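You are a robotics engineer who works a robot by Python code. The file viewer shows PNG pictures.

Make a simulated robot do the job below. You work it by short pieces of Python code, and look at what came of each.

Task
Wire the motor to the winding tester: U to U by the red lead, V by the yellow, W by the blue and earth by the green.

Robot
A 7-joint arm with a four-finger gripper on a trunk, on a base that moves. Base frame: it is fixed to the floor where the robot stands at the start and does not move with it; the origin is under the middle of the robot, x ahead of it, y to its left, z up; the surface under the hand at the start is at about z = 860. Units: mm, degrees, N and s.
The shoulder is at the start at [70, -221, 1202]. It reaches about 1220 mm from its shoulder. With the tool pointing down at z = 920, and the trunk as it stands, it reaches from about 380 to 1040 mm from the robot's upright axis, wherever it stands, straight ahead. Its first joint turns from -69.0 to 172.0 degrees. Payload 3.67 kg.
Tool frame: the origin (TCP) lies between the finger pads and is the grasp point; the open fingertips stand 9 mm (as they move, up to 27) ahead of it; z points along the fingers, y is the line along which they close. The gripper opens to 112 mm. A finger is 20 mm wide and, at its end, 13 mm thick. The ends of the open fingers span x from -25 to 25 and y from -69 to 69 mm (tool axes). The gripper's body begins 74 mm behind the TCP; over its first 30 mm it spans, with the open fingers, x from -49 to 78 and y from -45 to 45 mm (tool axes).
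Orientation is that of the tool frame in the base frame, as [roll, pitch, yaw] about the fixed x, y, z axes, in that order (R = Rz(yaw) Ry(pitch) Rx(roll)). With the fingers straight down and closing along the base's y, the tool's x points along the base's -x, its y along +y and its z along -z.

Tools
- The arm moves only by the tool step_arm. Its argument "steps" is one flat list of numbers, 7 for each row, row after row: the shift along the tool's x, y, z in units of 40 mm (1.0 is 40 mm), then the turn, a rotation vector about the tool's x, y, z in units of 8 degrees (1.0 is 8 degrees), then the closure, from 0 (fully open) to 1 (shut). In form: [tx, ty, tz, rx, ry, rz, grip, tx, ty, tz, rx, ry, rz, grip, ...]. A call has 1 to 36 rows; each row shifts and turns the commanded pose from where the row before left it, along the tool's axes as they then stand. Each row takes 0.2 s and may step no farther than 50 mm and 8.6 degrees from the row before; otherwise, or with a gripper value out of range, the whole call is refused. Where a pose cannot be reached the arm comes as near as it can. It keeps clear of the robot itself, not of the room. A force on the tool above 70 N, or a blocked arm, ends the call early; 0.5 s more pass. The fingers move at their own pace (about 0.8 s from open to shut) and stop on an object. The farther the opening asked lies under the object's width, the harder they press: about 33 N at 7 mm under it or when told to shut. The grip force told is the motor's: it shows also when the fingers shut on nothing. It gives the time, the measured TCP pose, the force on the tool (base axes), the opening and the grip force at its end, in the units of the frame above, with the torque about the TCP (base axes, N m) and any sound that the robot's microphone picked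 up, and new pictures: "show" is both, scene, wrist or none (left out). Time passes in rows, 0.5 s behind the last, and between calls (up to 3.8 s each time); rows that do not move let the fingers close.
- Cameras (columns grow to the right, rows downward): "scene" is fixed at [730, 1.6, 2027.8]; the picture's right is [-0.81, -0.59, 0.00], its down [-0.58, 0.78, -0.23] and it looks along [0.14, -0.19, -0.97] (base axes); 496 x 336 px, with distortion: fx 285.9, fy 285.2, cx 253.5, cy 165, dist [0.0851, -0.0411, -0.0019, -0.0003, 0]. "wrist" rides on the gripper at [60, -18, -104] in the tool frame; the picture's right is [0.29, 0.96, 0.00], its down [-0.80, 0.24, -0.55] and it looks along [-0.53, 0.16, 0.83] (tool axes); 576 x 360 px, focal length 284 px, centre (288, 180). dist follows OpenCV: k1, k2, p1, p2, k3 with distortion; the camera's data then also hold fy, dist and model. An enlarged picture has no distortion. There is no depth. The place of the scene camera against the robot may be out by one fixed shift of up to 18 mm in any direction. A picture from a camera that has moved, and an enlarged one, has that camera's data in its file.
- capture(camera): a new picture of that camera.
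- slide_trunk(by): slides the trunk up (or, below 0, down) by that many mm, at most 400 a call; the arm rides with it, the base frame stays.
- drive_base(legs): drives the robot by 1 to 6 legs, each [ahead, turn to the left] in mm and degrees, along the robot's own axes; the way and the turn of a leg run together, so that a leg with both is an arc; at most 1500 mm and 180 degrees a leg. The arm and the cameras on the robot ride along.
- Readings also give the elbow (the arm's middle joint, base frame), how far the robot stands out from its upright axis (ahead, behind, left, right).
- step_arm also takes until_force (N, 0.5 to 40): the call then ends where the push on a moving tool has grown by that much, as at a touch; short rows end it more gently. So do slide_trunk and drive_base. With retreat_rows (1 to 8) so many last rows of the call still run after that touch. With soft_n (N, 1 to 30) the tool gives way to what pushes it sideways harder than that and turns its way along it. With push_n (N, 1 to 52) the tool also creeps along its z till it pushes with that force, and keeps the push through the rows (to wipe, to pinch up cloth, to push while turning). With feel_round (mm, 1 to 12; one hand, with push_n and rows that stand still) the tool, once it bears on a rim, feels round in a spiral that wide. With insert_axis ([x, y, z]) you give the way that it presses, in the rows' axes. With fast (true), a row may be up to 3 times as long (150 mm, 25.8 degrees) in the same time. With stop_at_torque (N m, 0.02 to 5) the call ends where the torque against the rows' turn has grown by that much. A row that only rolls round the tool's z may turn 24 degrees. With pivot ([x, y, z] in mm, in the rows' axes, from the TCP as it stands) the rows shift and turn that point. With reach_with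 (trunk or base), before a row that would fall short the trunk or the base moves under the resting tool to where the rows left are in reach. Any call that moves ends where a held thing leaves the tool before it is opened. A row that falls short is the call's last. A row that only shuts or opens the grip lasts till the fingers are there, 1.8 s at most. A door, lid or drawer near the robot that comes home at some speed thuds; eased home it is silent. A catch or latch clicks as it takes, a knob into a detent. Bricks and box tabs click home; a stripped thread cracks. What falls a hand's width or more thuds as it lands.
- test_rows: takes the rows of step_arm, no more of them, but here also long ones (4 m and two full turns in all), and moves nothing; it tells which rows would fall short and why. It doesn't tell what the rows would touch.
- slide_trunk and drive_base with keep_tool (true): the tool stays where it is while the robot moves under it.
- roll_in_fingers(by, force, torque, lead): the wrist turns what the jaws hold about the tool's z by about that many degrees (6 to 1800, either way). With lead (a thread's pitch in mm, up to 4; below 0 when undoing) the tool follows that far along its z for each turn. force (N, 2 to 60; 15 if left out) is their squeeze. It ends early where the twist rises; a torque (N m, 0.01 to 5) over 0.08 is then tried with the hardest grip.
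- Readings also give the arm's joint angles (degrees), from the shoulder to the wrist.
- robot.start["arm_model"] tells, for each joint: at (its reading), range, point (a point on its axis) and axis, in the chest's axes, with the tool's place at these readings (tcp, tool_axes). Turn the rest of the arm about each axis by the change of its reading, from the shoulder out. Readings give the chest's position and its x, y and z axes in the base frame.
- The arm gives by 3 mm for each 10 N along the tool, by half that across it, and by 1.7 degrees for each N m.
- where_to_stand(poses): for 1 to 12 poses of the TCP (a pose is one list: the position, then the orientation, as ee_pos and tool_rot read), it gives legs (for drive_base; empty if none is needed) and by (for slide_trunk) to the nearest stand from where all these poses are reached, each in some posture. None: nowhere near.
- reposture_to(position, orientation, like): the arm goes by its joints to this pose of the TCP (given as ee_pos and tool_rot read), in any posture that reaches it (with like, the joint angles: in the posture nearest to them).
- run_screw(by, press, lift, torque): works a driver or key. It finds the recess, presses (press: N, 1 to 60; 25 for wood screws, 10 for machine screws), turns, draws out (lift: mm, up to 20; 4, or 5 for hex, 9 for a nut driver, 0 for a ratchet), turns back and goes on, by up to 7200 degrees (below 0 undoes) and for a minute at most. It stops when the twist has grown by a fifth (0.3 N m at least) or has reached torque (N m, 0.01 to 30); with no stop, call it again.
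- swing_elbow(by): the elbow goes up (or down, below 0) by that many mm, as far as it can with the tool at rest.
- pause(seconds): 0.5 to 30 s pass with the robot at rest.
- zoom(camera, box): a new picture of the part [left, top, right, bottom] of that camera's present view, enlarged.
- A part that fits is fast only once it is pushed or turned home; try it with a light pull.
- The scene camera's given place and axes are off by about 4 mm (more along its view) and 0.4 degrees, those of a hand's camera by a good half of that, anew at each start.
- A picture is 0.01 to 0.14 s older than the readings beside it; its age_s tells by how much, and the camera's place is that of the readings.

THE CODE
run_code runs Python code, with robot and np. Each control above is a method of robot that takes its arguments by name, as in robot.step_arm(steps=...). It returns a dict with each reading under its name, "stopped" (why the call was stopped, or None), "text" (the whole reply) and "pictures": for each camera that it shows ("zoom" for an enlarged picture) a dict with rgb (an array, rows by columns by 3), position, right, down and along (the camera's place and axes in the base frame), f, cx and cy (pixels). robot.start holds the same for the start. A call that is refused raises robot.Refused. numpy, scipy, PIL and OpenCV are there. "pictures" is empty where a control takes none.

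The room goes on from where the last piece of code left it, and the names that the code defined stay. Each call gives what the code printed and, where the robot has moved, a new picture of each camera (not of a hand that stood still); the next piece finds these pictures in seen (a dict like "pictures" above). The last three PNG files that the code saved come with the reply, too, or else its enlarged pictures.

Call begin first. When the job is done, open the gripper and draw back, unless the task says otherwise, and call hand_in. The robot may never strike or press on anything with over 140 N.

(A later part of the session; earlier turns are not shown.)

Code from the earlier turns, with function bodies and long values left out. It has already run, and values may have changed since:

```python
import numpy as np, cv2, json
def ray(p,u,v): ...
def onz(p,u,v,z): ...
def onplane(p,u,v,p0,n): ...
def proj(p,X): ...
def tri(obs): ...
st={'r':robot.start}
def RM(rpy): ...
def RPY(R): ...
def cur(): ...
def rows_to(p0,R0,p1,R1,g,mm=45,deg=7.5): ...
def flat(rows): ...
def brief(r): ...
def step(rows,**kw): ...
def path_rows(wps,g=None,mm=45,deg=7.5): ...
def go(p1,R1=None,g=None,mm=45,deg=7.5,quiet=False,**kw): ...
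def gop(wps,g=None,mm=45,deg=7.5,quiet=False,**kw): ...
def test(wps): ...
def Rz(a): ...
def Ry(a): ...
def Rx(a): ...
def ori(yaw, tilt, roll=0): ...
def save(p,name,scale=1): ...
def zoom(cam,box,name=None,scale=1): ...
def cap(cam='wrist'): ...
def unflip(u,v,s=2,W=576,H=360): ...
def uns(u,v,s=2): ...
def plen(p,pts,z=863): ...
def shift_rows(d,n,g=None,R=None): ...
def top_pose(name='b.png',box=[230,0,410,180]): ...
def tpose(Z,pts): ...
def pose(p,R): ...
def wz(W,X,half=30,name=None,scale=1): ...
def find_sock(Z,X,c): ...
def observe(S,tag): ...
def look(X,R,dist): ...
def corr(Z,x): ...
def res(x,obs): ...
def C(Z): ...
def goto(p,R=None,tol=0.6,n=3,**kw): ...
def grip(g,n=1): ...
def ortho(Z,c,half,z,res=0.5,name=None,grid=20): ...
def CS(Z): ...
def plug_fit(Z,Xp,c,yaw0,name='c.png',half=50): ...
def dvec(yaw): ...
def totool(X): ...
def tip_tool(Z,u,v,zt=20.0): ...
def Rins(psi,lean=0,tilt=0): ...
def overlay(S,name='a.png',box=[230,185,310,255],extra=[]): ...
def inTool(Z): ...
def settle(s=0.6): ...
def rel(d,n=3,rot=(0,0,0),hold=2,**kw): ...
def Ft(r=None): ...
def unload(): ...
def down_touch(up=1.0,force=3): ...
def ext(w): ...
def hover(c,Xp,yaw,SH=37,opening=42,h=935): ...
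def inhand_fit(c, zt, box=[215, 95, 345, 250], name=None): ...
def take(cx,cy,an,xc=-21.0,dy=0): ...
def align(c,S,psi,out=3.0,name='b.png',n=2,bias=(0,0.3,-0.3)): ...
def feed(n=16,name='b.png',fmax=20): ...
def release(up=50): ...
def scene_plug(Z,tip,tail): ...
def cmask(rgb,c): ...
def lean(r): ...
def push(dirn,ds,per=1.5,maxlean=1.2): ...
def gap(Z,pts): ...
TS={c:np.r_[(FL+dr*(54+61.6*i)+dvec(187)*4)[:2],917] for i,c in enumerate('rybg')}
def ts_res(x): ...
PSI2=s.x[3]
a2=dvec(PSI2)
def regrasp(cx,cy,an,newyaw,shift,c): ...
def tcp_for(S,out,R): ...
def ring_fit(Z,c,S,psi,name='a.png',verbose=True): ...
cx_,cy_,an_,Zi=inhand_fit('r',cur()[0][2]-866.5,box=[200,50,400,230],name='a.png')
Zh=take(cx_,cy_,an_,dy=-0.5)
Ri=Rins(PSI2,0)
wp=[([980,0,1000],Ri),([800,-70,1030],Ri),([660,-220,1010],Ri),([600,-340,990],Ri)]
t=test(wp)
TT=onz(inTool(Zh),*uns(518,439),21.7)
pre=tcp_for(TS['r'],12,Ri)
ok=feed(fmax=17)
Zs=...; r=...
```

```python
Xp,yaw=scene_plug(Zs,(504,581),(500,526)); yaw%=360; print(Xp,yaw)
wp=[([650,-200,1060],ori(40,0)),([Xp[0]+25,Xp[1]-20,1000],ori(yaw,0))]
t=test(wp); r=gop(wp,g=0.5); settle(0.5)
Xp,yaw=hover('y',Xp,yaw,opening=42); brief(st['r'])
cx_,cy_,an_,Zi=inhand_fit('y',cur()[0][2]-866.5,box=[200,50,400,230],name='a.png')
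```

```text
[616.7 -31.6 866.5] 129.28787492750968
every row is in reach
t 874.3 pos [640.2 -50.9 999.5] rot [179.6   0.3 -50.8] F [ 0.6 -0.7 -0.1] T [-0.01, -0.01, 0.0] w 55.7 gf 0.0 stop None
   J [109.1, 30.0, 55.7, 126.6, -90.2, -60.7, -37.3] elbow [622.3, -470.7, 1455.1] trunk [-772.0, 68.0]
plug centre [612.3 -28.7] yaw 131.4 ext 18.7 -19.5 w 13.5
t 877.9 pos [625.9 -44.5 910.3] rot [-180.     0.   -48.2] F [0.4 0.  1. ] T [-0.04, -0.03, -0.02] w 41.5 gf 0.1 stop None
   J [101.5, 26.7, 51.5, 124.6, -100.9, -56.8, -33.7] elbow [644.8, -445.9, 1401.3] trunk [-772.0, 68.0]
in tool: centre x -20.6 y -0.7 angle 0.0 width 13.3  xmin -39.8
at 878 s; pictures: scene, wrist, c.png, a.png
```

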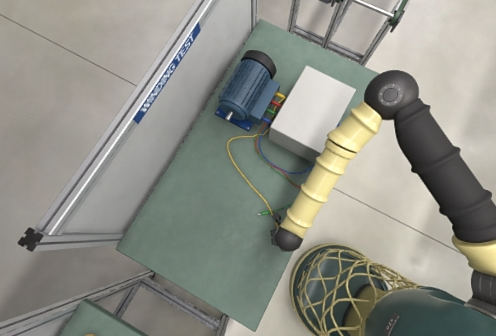

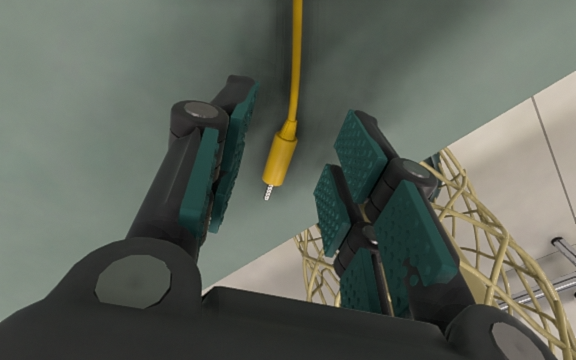

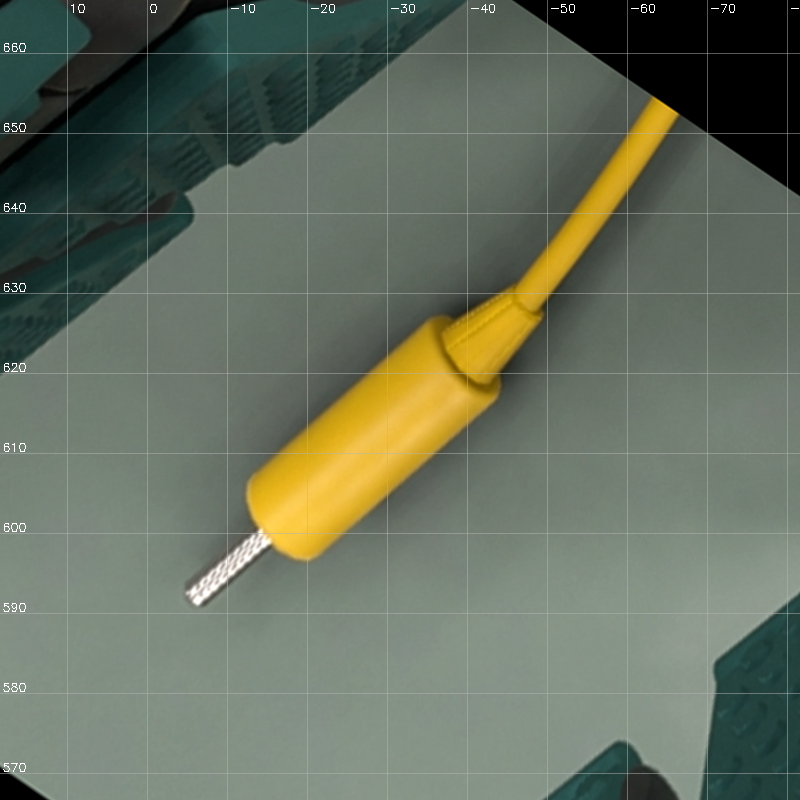

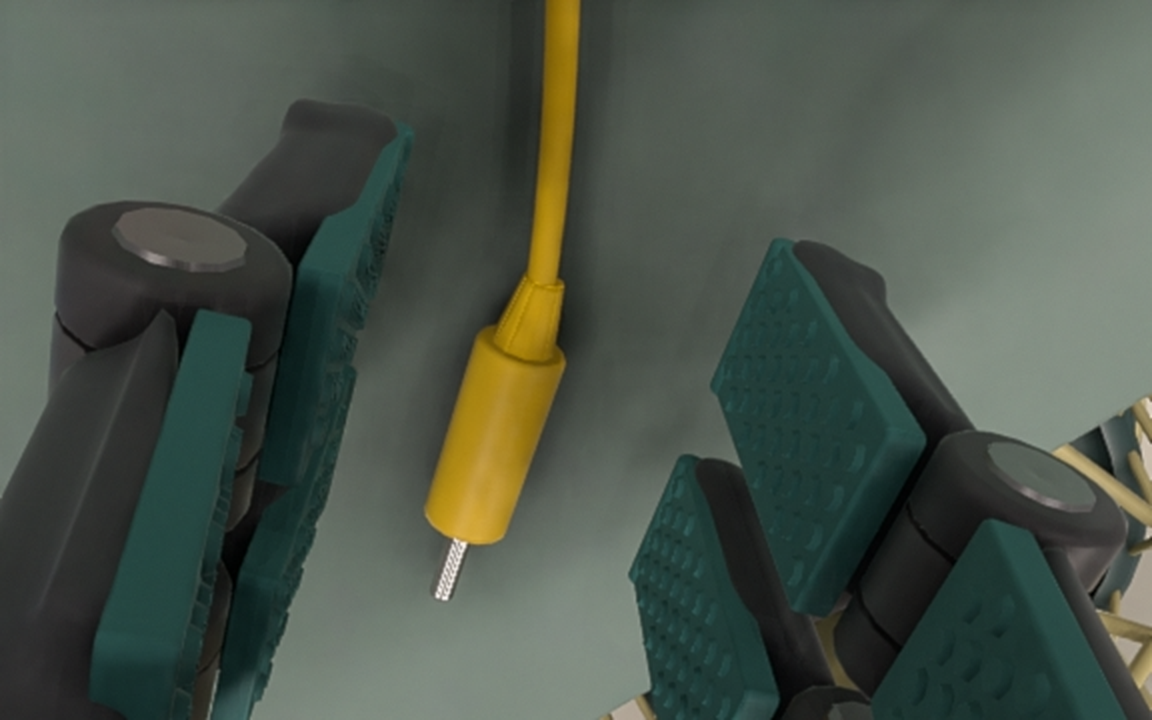

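```python
Zh=take(cx_,cy_,an_)
Ri=Rins(PSI2,0); TT=np.array([-53,0,21.6])
pre=tcp_for(TS['y'],14,Ri); print(pre)
wp=[([650,-90,1020],ori(90,0)),([650,-220,1030],Ri),([598,-340,1000],Ri),([605,-495,990],Ri)]
t=test(wp); assert 'every row' in t['text']
r=gop(wp[:3],mm=12,deg=5); r=gop(wp[3:],mm=8,until_force=5); settle(0.5)
r=go(pre,Ri,mm=4,until_force=5); settle(0.5); brief(st['r'])
```

```text
touch at [626.7, -45.5, 888.1] True
t 884.0 pos [627.2 -44.2 889.1] rot [-180.     0.1  -48.2] F [-0.5  0.7  0.4] T [0.01, -0.01, -0.03] w 12.8 gf 32.7 stop None
   J [99.9, 26.3, 50.9, 123.5, -102.5, -56.3, -33.4] elbow [650.6, -440.8, 1387.2] trunk [-770.0, 70.0]
t 885.7 pos [626.3 -45.  918.2] rot [-180.     0.1  -48.2] F [ 0.2 -0.6  0.2] T [0.0, 0.04, 0.0] w 12.8 gf 32.8 stop None
   J [102.9, 26.8, 51.6, 125.1, -99.5, -56.8, -34.2] elbow [642.9, -442.7, 1408.1] trunk [-770.0, 70.0]
[ 631.6 -497.2  943.7]
every row is in reach
t 894.3 pos [ 597.9 -339.5 1001.1] rot [ 179.9   -0.2 -173.4] F [-0.1  0.2  0. ] T [0.05, -0.01, 0.01] w 12.8 gf 32.4 stop None
   J [121.8, 69.7, 39.8, 135.5, -96.8, -68.7, 56.1] elbow [362.0, -720.1, 1403.1] trunk [-770.0, 70.0]
t 901.0 pos [ 605.6 -496.   991.8] rot [-179.7    0.1 -172.8] F [-0.2 -0.3 -0.3] T [-0.01, 0.01, 0.02] w 12.8 gf 32.8 stop None
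   J [127.7, 89.3, 37.6, 126.9, -98.9, -78.2, 31.6] elbow [214.9, -760.4, 1319.0] trunk [-770.0, 70.0]
t 904.8 pos [ 631.1 -498.8  944.1] rot [-179.7    0.  -172.8] F [-0.3  0.  -0.2] T [-0.03, -0.04, -0.03] w 12.8 gf 32.8 stop None
   J [123.1, 82.7, 34.3, 122.3, -99.4, -68.9, 32.7] elbow [264.1, -753.8, 1347.2] trunk [-770.0, 70.0]
t 905.3 pos [ 630.5 -495.9  943. ] rot [ 179.8   -0.2 -172.9] F [-0.1  0.7  0.7] T [-0.03, 0.0, -0.01] w 12.8 gf 32.8 stop None
   J [123.0, 82.5, 34.4, 122.0, -98.7, -68.7, 32.3] elbow [265.9, -751.7, 1349.1] trunk [-770.0, 70.0]
at 905 s; pictures: scene, wrist, a.png
```

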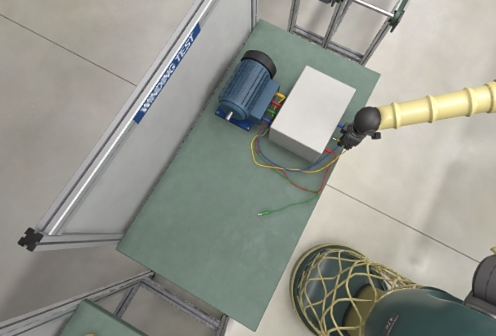

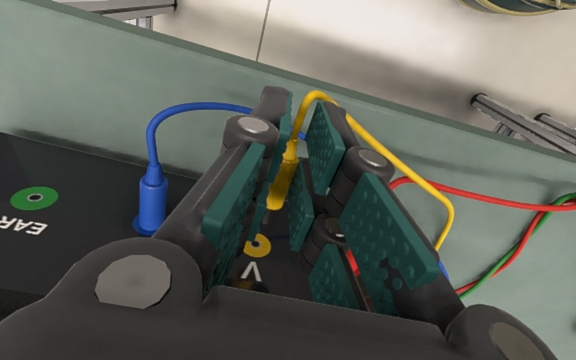

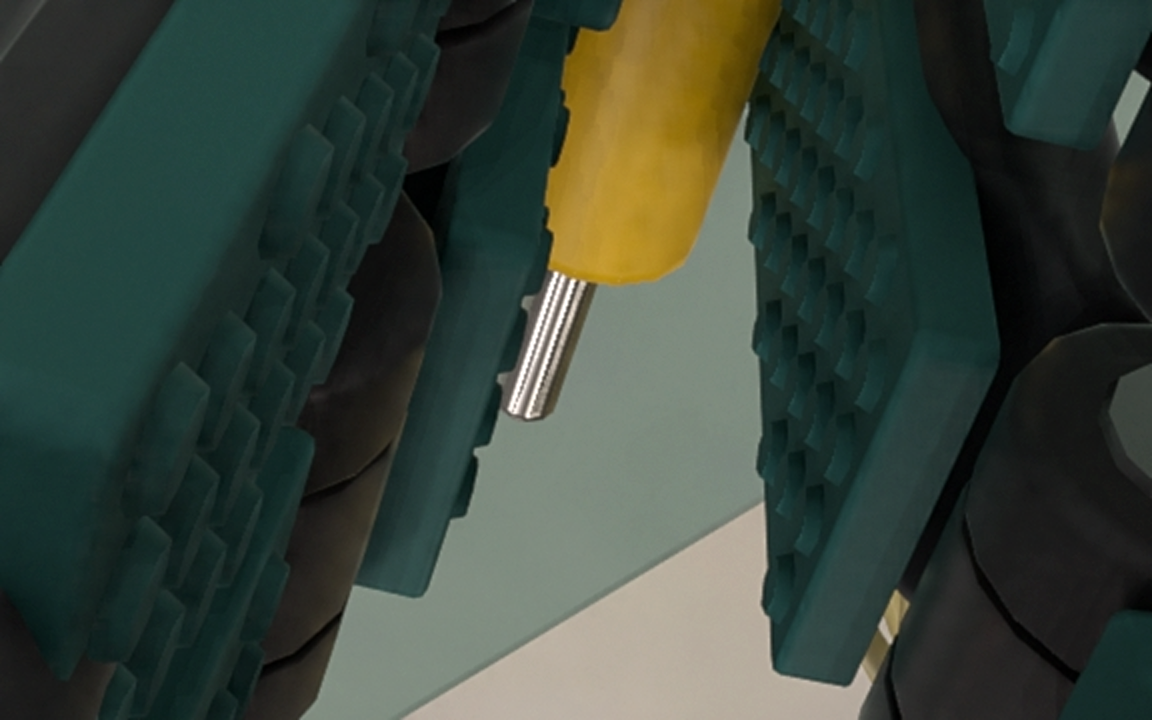

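```python
TT=onz(inTool(Zh),*uns(528,412),21.6); print(TT)
d=align('y',TS['y'],PSI2,bias=(0,0.3,-0.7),name='a.png')
ok=False
if d is not None and abs(d[1]+0.3)<0.9 and abs(d[2]-0.7)<0.9: ok=feed(fmax=17)
print(ok)
```

```text
[-51.5   0.   21.6]
socket-tip [-17.3  -1.6  -1.3] by map [-16.4  -1.5  -1. ]
socket-tip [-3.   0.3  1.5] by map [-1.5  1.5  1.3]
socket-tip [-3.3 -0.5  0.3] by map [-2.6 -0.1 -0.3]
2 F tool [ 0.4 -0.2  0.4] [0.02, -0.04, 0.04] None []
4 F tool [0.4 0.2 1. ] [0.04, 0.0, 0.02] None []
6 F tool [ 1.3  0.7 -1.5] [0.03, -0.06, 0.03] None []
8 F tool [ 3.7 -0.8 -1.8] [-0.03, -0.02, -0.07] None []
10 F tool [ 3.1 -1.4 -1.3] [-0.02, -0.04, -0.1] None []
12 F tool [ 3.  -0.1 -1.6] [-0.01, -0.04, -0.01] None []
14 F tool [ 5.8  0.1 -2.2] [-0.01, 0.01, -0.04] None []
16 F tool [ 8.8 -0.9 -1.7] [-0.04, 0.08, 0.0] None []
18 F tool [11.6 -2.1 -2. ] [-0.02, 0.11, -0.14] None []
20 F tool [ 7.8  0.1 -1.9] [-0.03, 0.14, -0.05] None ['heard: snap']
22 F tool [10.  -2.2 -3.2] [-0.04, 0.07, -0.07] None []
24 F tool [18.8 -2.5 -2.1] [-0.07, 0.17, -0.07] None []
True
at 923 s; pictures: scene, wrist, a.png, b.png
```

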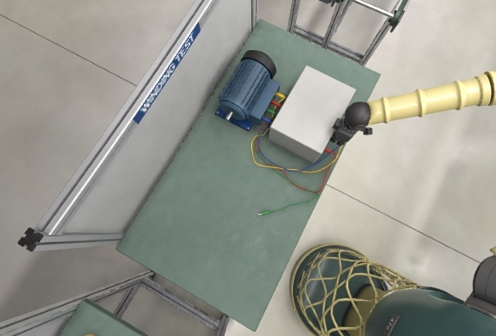

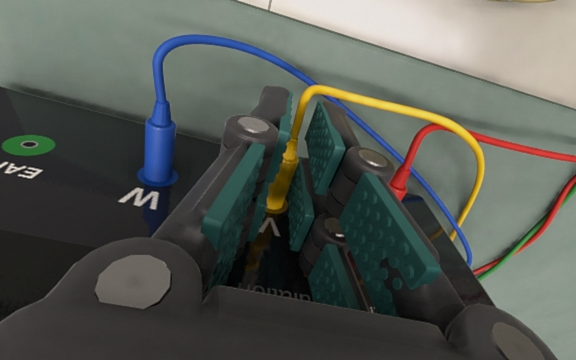

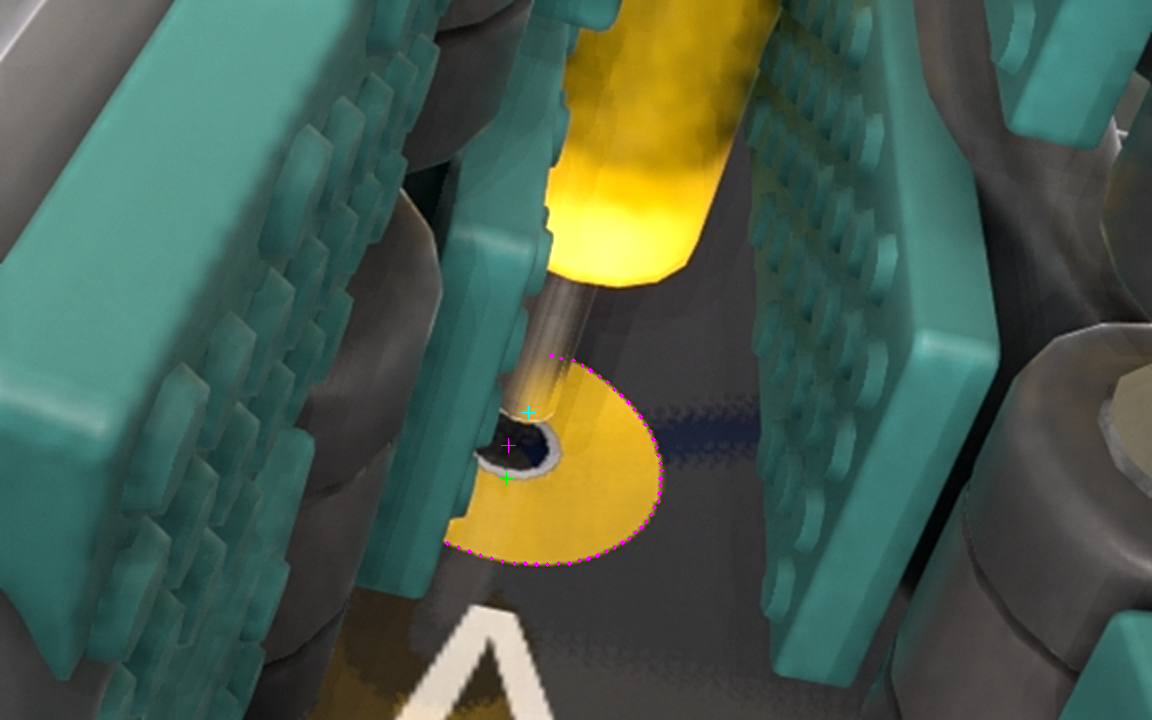

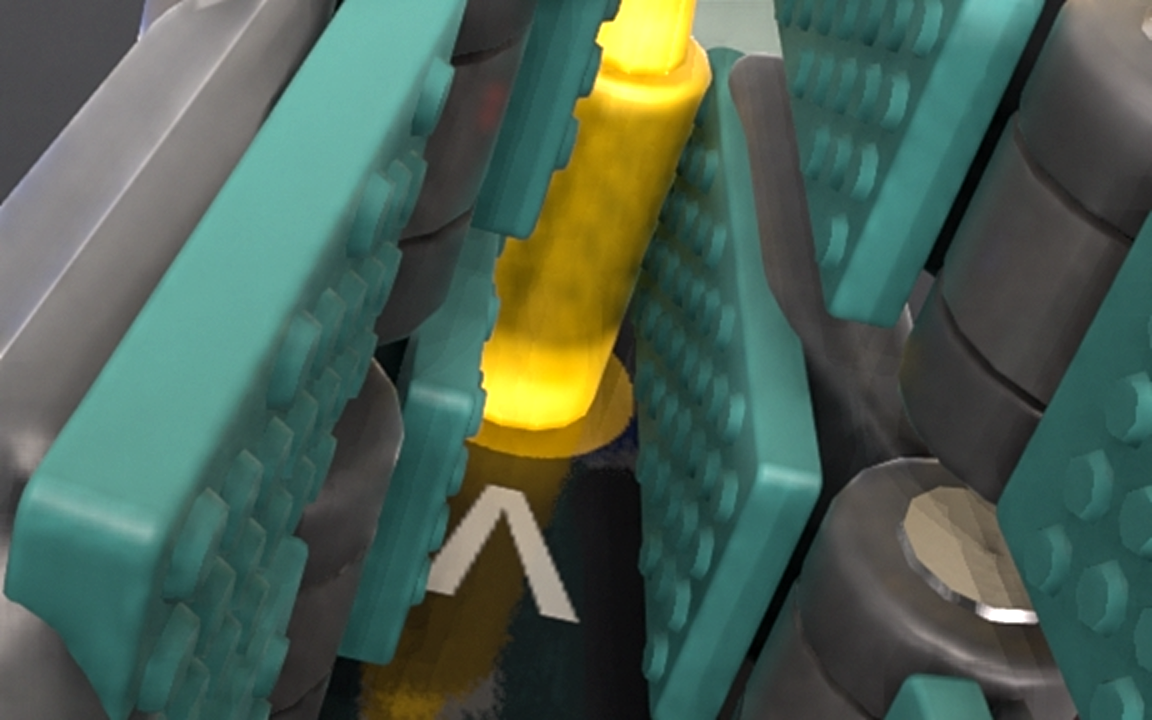

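```python
release(up=60)
r=go([610,-450,1100],ori(7,0),g=0,mm=25)
r=go(*look([740,-250,862],ori(0,0),400)); settle(0.5)
W=C(cap()); _=ortho(W,(750,-230),230,862,0.5,'a.png',40)
r=go([620,-600,1200],ori(7,0))
Zs=zoom('scene',[220,90,360,240],'c.png',2)
```

```text
unload [ 9.5 -0.6  1.3]
unload [ 5.  -0.6  0.2]
unload [ 3.6 -0.5  2.3]
unload [0.4 2.3 1.6]
t 927.6 pos [ 663.9 -494.5  944.2] rot [ 179.8   -0.1 -172.8] F [ 0.1 -1.   0.6] T [-0.01, 0.01, 0.02] w 22.9 gf 0.1 stop None
   J [119.0, 78.4, 37.9, 118.4, -96.3, -66.7, 31.9] elbow [300.1, -741.9, 1359.8] trunk [-770.0, 70.0]
t 930.6 pos [ 662.1 -492.5 1004.4] rot [ 179.8   -0.1 -172.8] F [-0.7  0.1 -0.6] T [0.01, 0.03, -0.01] w 22.9 gf 0.1 stop None
   J [125.0, 80.8, 39.6, 120.5, -93.3, -73.8, 31.0] elbow [278.1, -747.4, 1365.8] trunk [-770.0, 70.0]
t 932.1 pos [ 613.9 -451.4 1100.8] rot [-179.9    0.1 -173.1] F [-0.1  0.3  0. ] T [0.02, 0.05, 0.0] w 111.8 gf 0.0 stop None
   J [134.2, 85.4, 43.8, 130.3, -89.2, -86.4, 37.0] elbow [239.6, -753.4, 1351.8] trunk [-770.0, 70.0]
t 933.4 pos [ 638.1 -290.4 1117.9] rot [-179.8    0.  -179.8] F [ 0.2  0.4 -0.4] T [0.03, -0.04, 0.01] w 111.8 gf 0.1 stop None
   J [128.5, 62.2, 47.9, 132.8, -82.0, -73.9, 63.2] elbow [400.8, -684.9, 1471.2] trunk [-770.0, 70.0]
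t 936.8 pos [ 620.1 -593.6 1202.2] rot [-179.8    0.1 -172.9] F [ 0.5 -0.3 -0.3] T [0.0, -0.04, 0.02] w 111.8 gf 0.1 stop None
   J [146.2, 94.7, 49.1, 118.1, -86.6, -105.3, 18.6] elbow [187.3, -759.8, 1293.4] trunk [-770.0, 70.0]
at 937 s; pictures: scene, wrist, a.png, c.png
```

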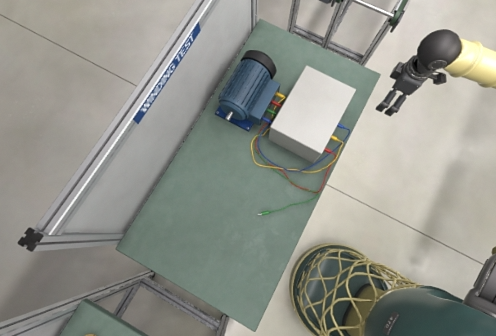

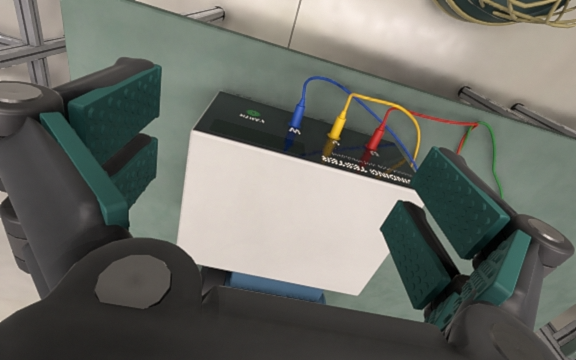

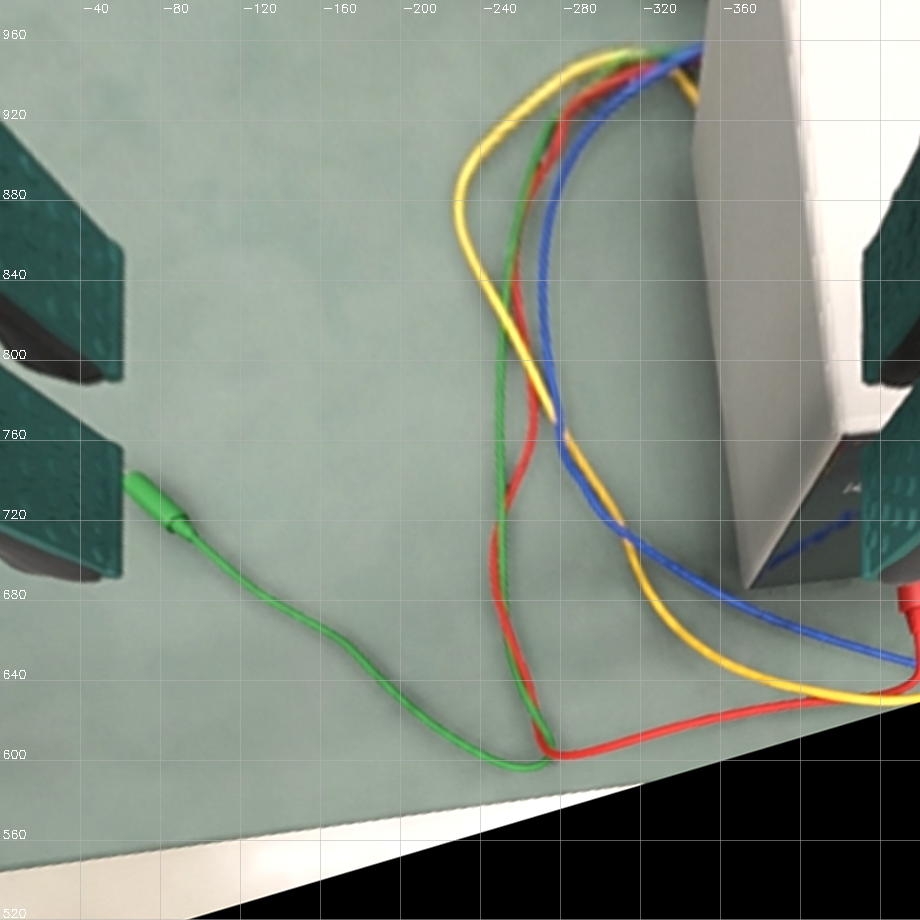

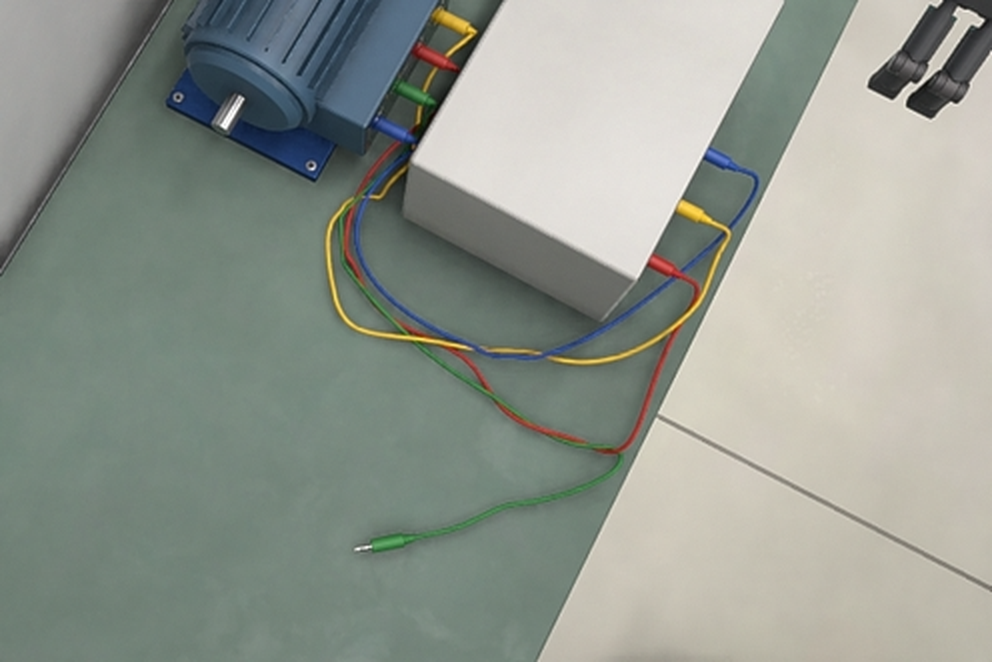

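```python
Xp,yaw=scene_plug(Zs,(355,549),(413,538)); yaw%=360; print(Xp,yaw)
wp=[([650,-350,1150],ori(10,0)),([Xp[0]-22,Xp[1]-22,1000],ori(yaw,0))]
t=test(wp); r=gop(wp,g=0.5); settle(0.5)
Xp,yaw=hover('g',Xp,yaw,opening=42); brief(st['r'])
cx_,cy_,an_,Zi=inhand_fit('g',cur()[0][2]-866.5,box=[200,50,400,230],name='a.png')
```

```text
[731.1 -82.3 866.5] 46.85635216907867
every row is in reach
t 940.6 pos [ 707.2 -110.2 1002.4] rot [ 179.8    0.  -133.3] F [ 0.1 -0.3 -0.1] T [-0.05, 0.0, 0.02] w 56.4 gf 0.0 stop None
   J [110.9, 35.3, 52.7, 120.7, -86.9, -60.3, 32.5] elbow [595.2, -514.6, 1456.8] trunk [-770.0, 70.0]
plug centre [728.1 -81. ] yaw 47.3 ext 18.7 -19.3 w 13.1
t 944.1 pos [714.  -95.1 912.7] rot [-179.8   -0.1 -132.5] F [ 1.5 -0.5  0.3] T [0.0, 0.03, 0.0] w 42.4 gf 0.0 stop None
   J [103.5, 30.9, 50.0, 116.3, -93.9, -55.9, 35.2] elbow [623.7, -478.8, 1406.2] trunk [-770.0, 70.0]
in tool: centre x -22.0 y -2.8 angle 0.1 width 12.7  xmin -40.5
at 944 s; pictures: scene, wrist, c.png, a.png
```

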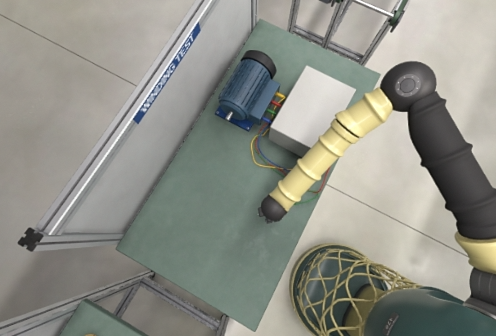

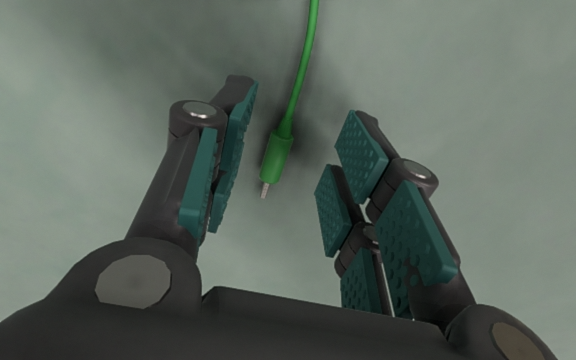

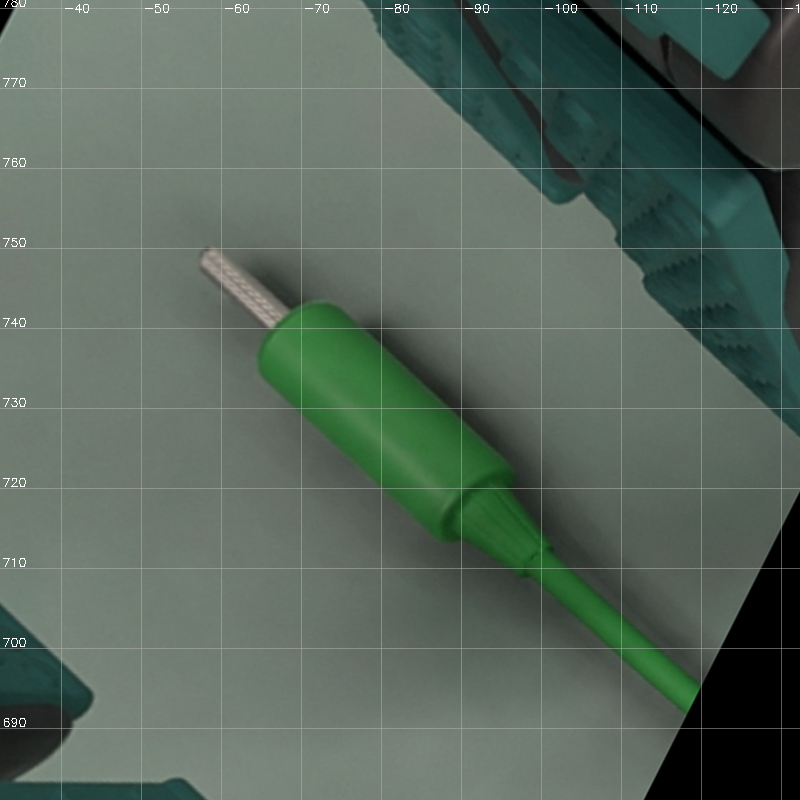

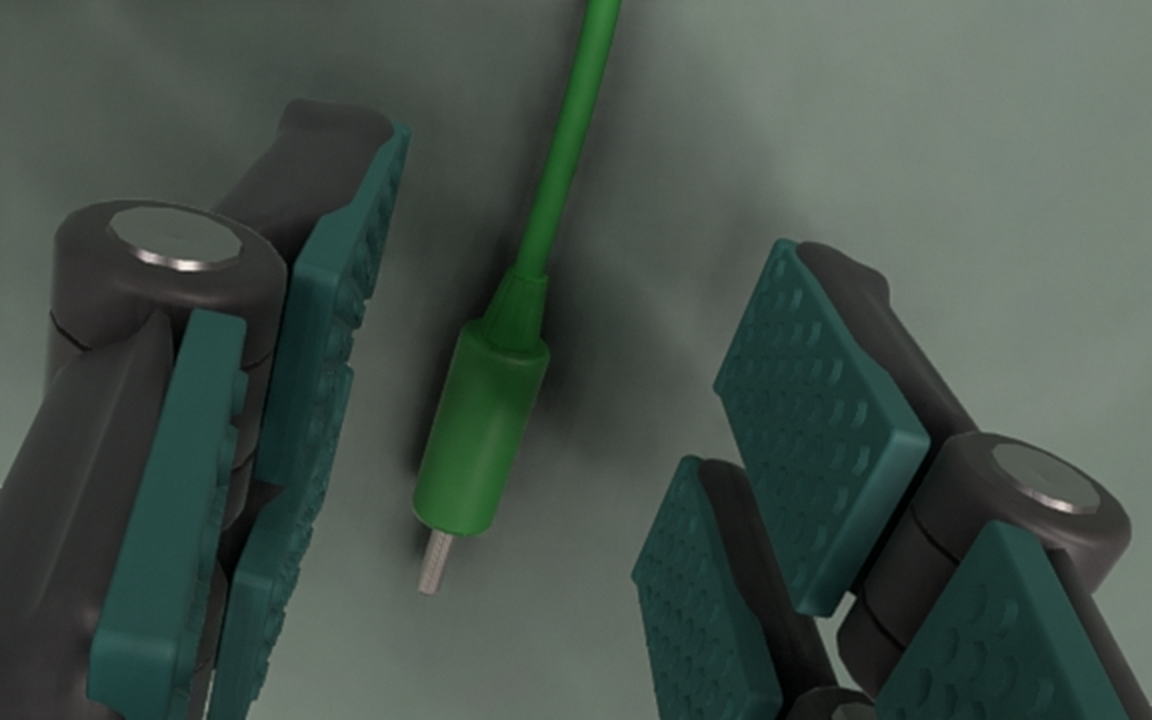

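```python
Zh=take(cx_,cy_,an_)
Ri=Rins(PSI2,0); TT=np.array([-53,0,21.6])
pre=tcp_for(TS['g'],12,Ri); print(pre)
wp=[([690,-150,990],ori(35,0)),([630,-260,995],Ri),([600,-340,990],Ri),([612,-530,980],Ri)]
t=test(wp); assert 'every row' in t['text']
r=gop(wp[:3],mm=12,deg=5); r=gop(wp[3:],mm=6,until_force=4); settle(0.5)
Zs=zoom('scene',[220,80,380,220],'c.png',2)
```

```text
touch at [715.0, -96.0, 886.7] True
t 949.6 pos [716.2 -96.1 889.1] rot [-179.8   -0.1 -132.5] F [-0.1  0.9  1. ] T [0.04, -0.02, -0.03] w 12.9 gf 32.5 stop None
   J [101.8, 30.4, 49.3, 114.9, -95.3, -54.7, 35.3] elbow [629.9, -475.1, 1395.1] trunk [-769.0, 71.0]
t 951.4 pos [716.8 -96.8 917.8] rot [-179.8   -0.1 -132.5] F [ 0.   1.3 -0.7] T [0.01, 0.01, 0.0] w 12.9 gf 32.8 stop None
   J [104.6, 31.0, 49.7, 116.2, -92.7, -55.7, 34.5] elbow [626.1, -478.5, 1413.8] trunk [-769.0, 71.0]
[ 648.2 -615.4  943.7]
every row is in reach
t 957.3 pos [ 599.  -340.3  992. ] rot [ 179.9    0.  -173. ] F [ 0.4  0.  -1. ] T [0.03, -0.01, 0.0] w 12.9 gf 33.0 stop None
   J [121.5, 68.6, 37.9, 134.9, -98.0, -66.3, 56.2] elbow [372.8, -714.4, 1408.1] trunk [-769.0, 71.0]
t 966.0 pos [ 613.  -529.   977.9] rot [ 179.9    0.  -173. ] F [-0.3  0.1 -0.2] T [0.02, -0.02, -0.01] w 12.9 gf 32.9 stop None
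   J [131.2, 91.1, 34.0, 123.3, -98.8, -78.0, 26.8] elbow [200.8, -760.8, 1305.6] trunk [-769.0, 71.0]
at 966 s; pictures: scene, wrist, a.png, c.png
```

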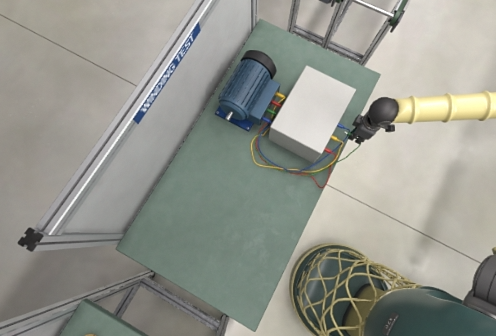

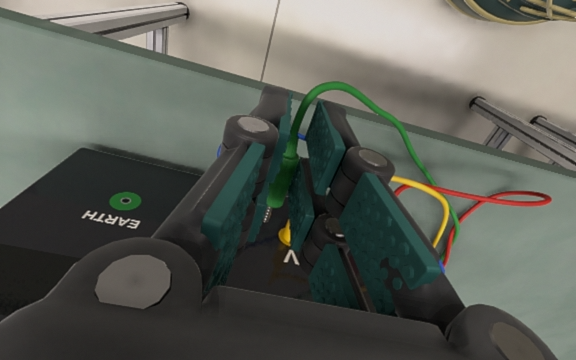

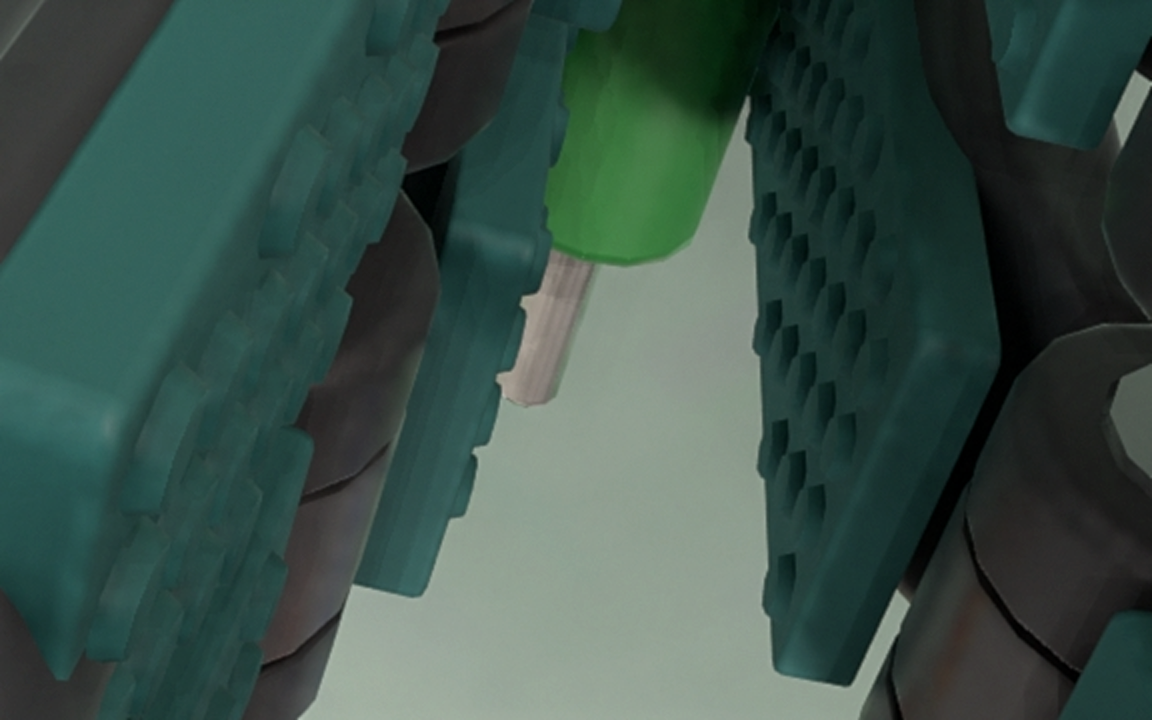

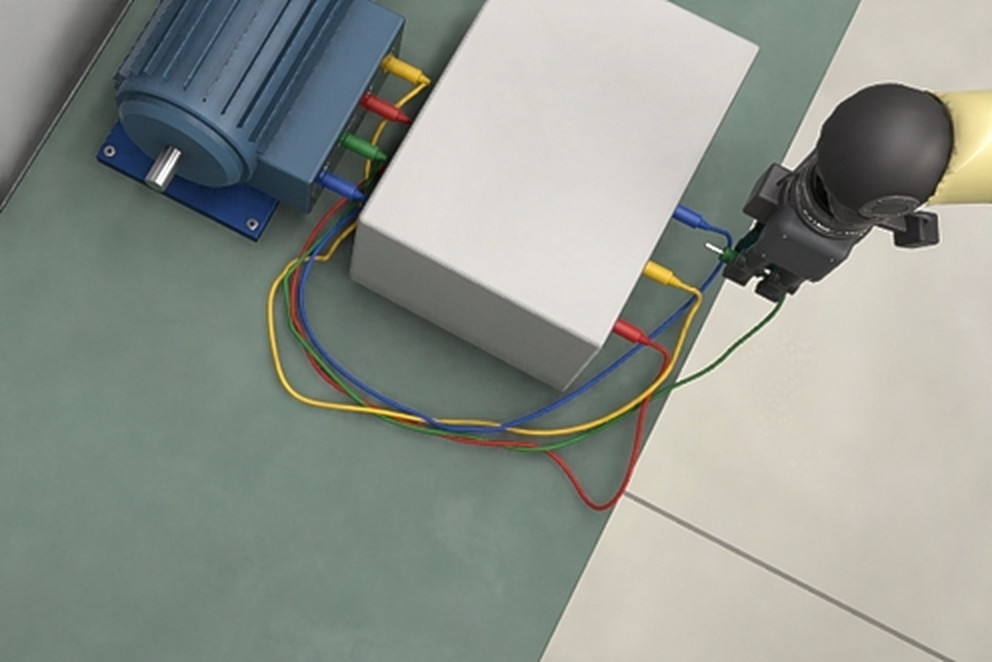

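```python
TT=onz(inTool(Zh),*uns(531,399),21.7); print(TT)
pre=tcp_for(TS['g'],12,Ri)
r=gop([([640,-612,972],Ri),(pre,Ri)],mm=4,until_force=4); settle(0.5); brief(st['r'])
if not r['stopped']: d=align('g',TS['g'],PSI2,bias=(0,0.3,-0.7),name='a.png')
Zs=zoom('scene',[220,80,380,220],'c.png',2)
```

```text
[-50.6  -0.   21.7]
t 972.9 pos [ 653.2 -614.3  943.7] rot [ 179.9   -0.1 -173. ] F [ 0.4  0.2 -0.2] T [0.02, -0.05, -0.01] w 12.9 gf 33.2 stop None
   J [129.3, 88.8, 32.0, 111.0, -96.1, -72.3, 16.0] elbow [218.5, -760.8, 1315.8] trunk [-769.0, 71.0]
t 973.4 pos [ 653.2 -614.4  943.9] rot [ 179.9    0.  -173. ] F [ 0.1 -0.7 -0.3] T [0.0, -0.01, 0.0] w 12.9 gf 32.8 stop None
   J [129.3, 88.9, 32.0, 111.0, -96.1, -72.3, 16.0] elbow [215.1, -757.8, 1316.4] trunk [-769.0, 71.0]
socket-tip [-11.2  -3.1   0.2] by map [-9.3 -0.3  0.1]
socket-tip [-3.   0.3  0.4] by map [-2.3  2.2 -0.3]
socket-tip [-2.6 -0.3  0.7] by map [-1.8  2.4 -0. ]
at 976 s; pictures: scene, wrist, a.png, c.png
```

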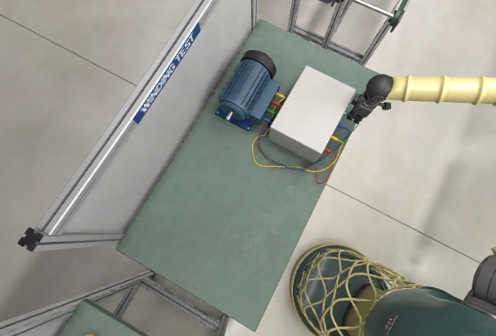

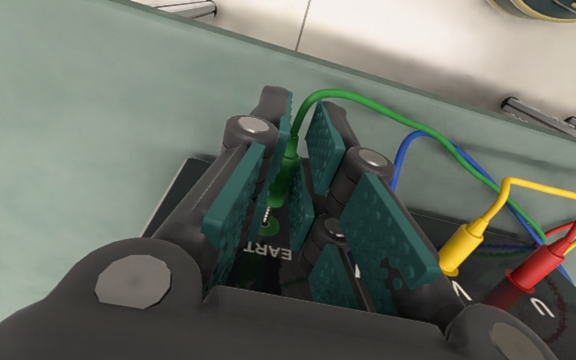

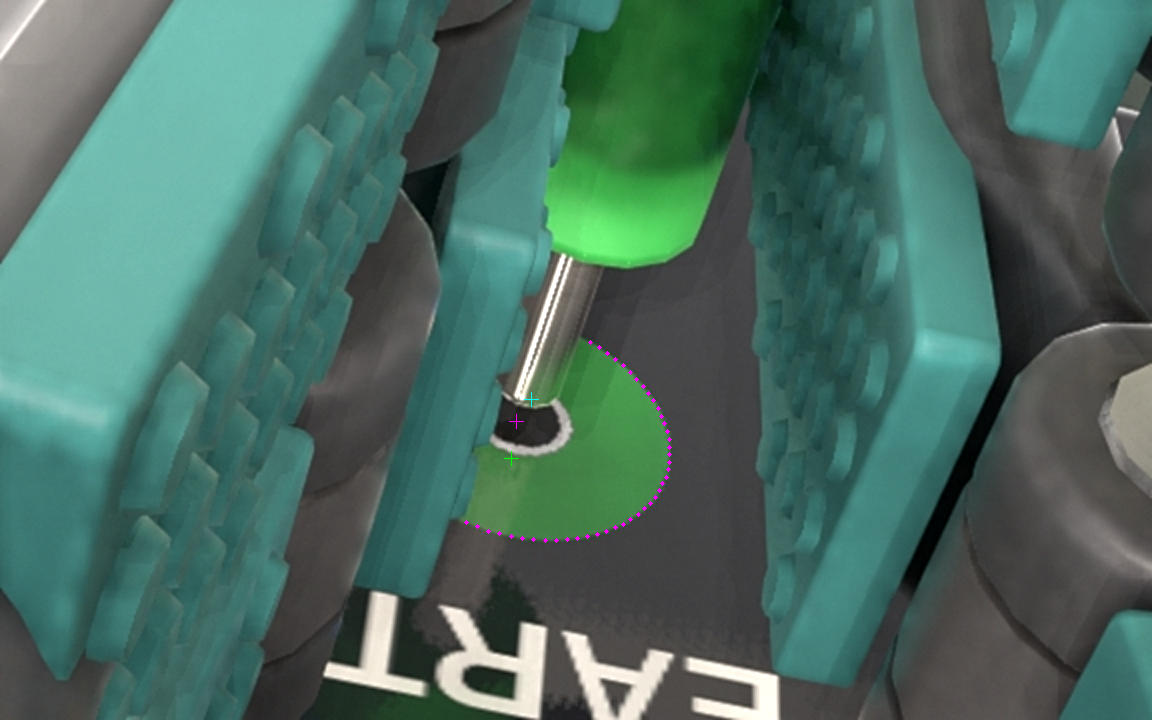

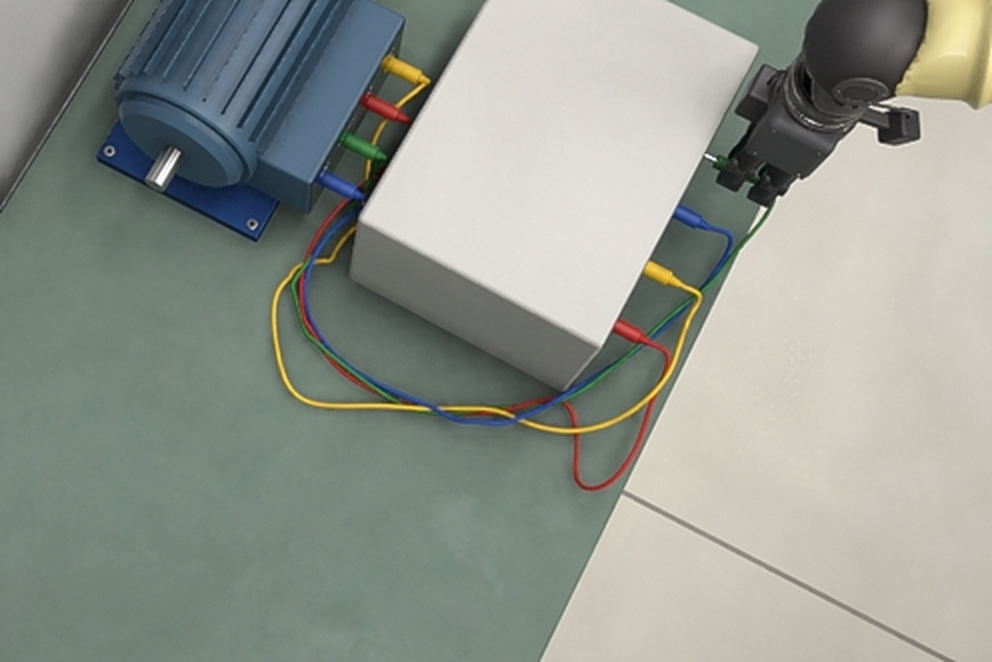

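```python
ok=feed(fmax=17); print(ok)
if ok:
    release(up=70)
    r=go([625,-540,1060],ori(7,0),g=0,mm=20)
    r=go([660,-535,1090],ori(7,-8),mm=20); settle(0.5)
    W=C(cap()); Z=wz(W,(TS['y']+TS['b'])/2-a2*10,85,'c.png',2)
```

```text
2 F tool [-0.4 -0.1  1.3] [-0.01, 0.01, 0.0] None []
4 F tool [-0.6  0.3 -0.4] [0.0, -0.01, 0.0] None []
6 F tool [ 0.8 -1.  -0.6] [-0.05, -0.02, -0.05] None []
8 F tool [ 1.8 -1.3 -1.5] [-0.04, 0.0, -0.07] None []
10 F tool [ 2.8 -0.3  0.7] [-0.01, 0.07, -0.03] None []
12 F tool [ 3.  -0.3 -1.6] [0.0, -0.04, -0.05] None []
14 F tool [ 4.2 -1.7 -2.1] [-0.03, 0.0, -0.05] None []
16 F tool [ 7.   0.5 -2.2] [0.06, 0.01, 0.01] None []
18 F tool [10.1 -0.9 -3. ] [0.0, 0.07, -0.05] None []
20 F tool [ 8.  -1.2 -0.5] [0.0, 0.2, -0.04] None ['heard: snap']
22 F tool [11.  -2.7 -4.1] [-0.06, 0.11, -0.09] None []
24 F tool [16.5 -1.5 -3.1] [-0.06, 0.15, -0.06] None []
26 F tool [22.1 -2.1 -5.7] [-0.08, 0.22, -0.09] None []
True
unload [14.1 -2.5 -3.9]
unload [ 6.  -2.3 -2.1]
unload [ 3.8 -2.  -1.7]
unload [ 1.8 -1.8  1.3]
t 995.7 pos [ 679.4 -610.9  944.7] rot [ 179.8   -0.2 -173.1] F [-0.3 -0.4 -0.4] T [0.01, -0.02, 0.04] w 23.0 gf 0.1 stop None
   J [127.9, 83.6, 31.2, 107.9, -92.6, -68.9, 16.2] elbow [256.8, -753.9, 1343.1] trunk [-769.0, 71.0]
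t 999.1 pos [ 680.3 -613.  1014.8] rot [ 179.8   -0.2 -173.1] F [-1.  -0.9  0.8] T [-0.01, -0.01, -0.02] w 23.0 gf 0.0 stop None
   J [134.3, 86.9, 34.3, 109.7, -91.6, -78.7, 15.4] elbow [228.0, -756.5, 1333.3] trunk [-769.0, 71.0]
t 1000.8 pos [ 623.6 -540.  1060.1] rot [-179.9    0.2 -172.9] F [-0.5  0.7 -0.2] T [-0.01, 0.03, 0.0] w 111.8 gf 0.1 stop None
   J [138.5, 92.8, 38.0, 123.1, -93.9, -88.1, 24.6] elbow [195.9, -759.5, 1298.4] trunk [-769.0, 71.0]
t 1001.9 pos [ 659.8 -536.  1088.5] rot [ 179.9   -8.  -173. ] F [-0.7  0.1  0.4] T [0.01, -0.04, -0.01] w 111.8 gf 0.1 stop None
   J [134.4, 81.5, 40.3, 115.7, -83.7, -89.5, 24.5] elbow [268.0, -751.3, 1369.3] trunk [-769.0, 71.0]
at 1002 s; pictures: scene, wrist, b.png, c.png
```

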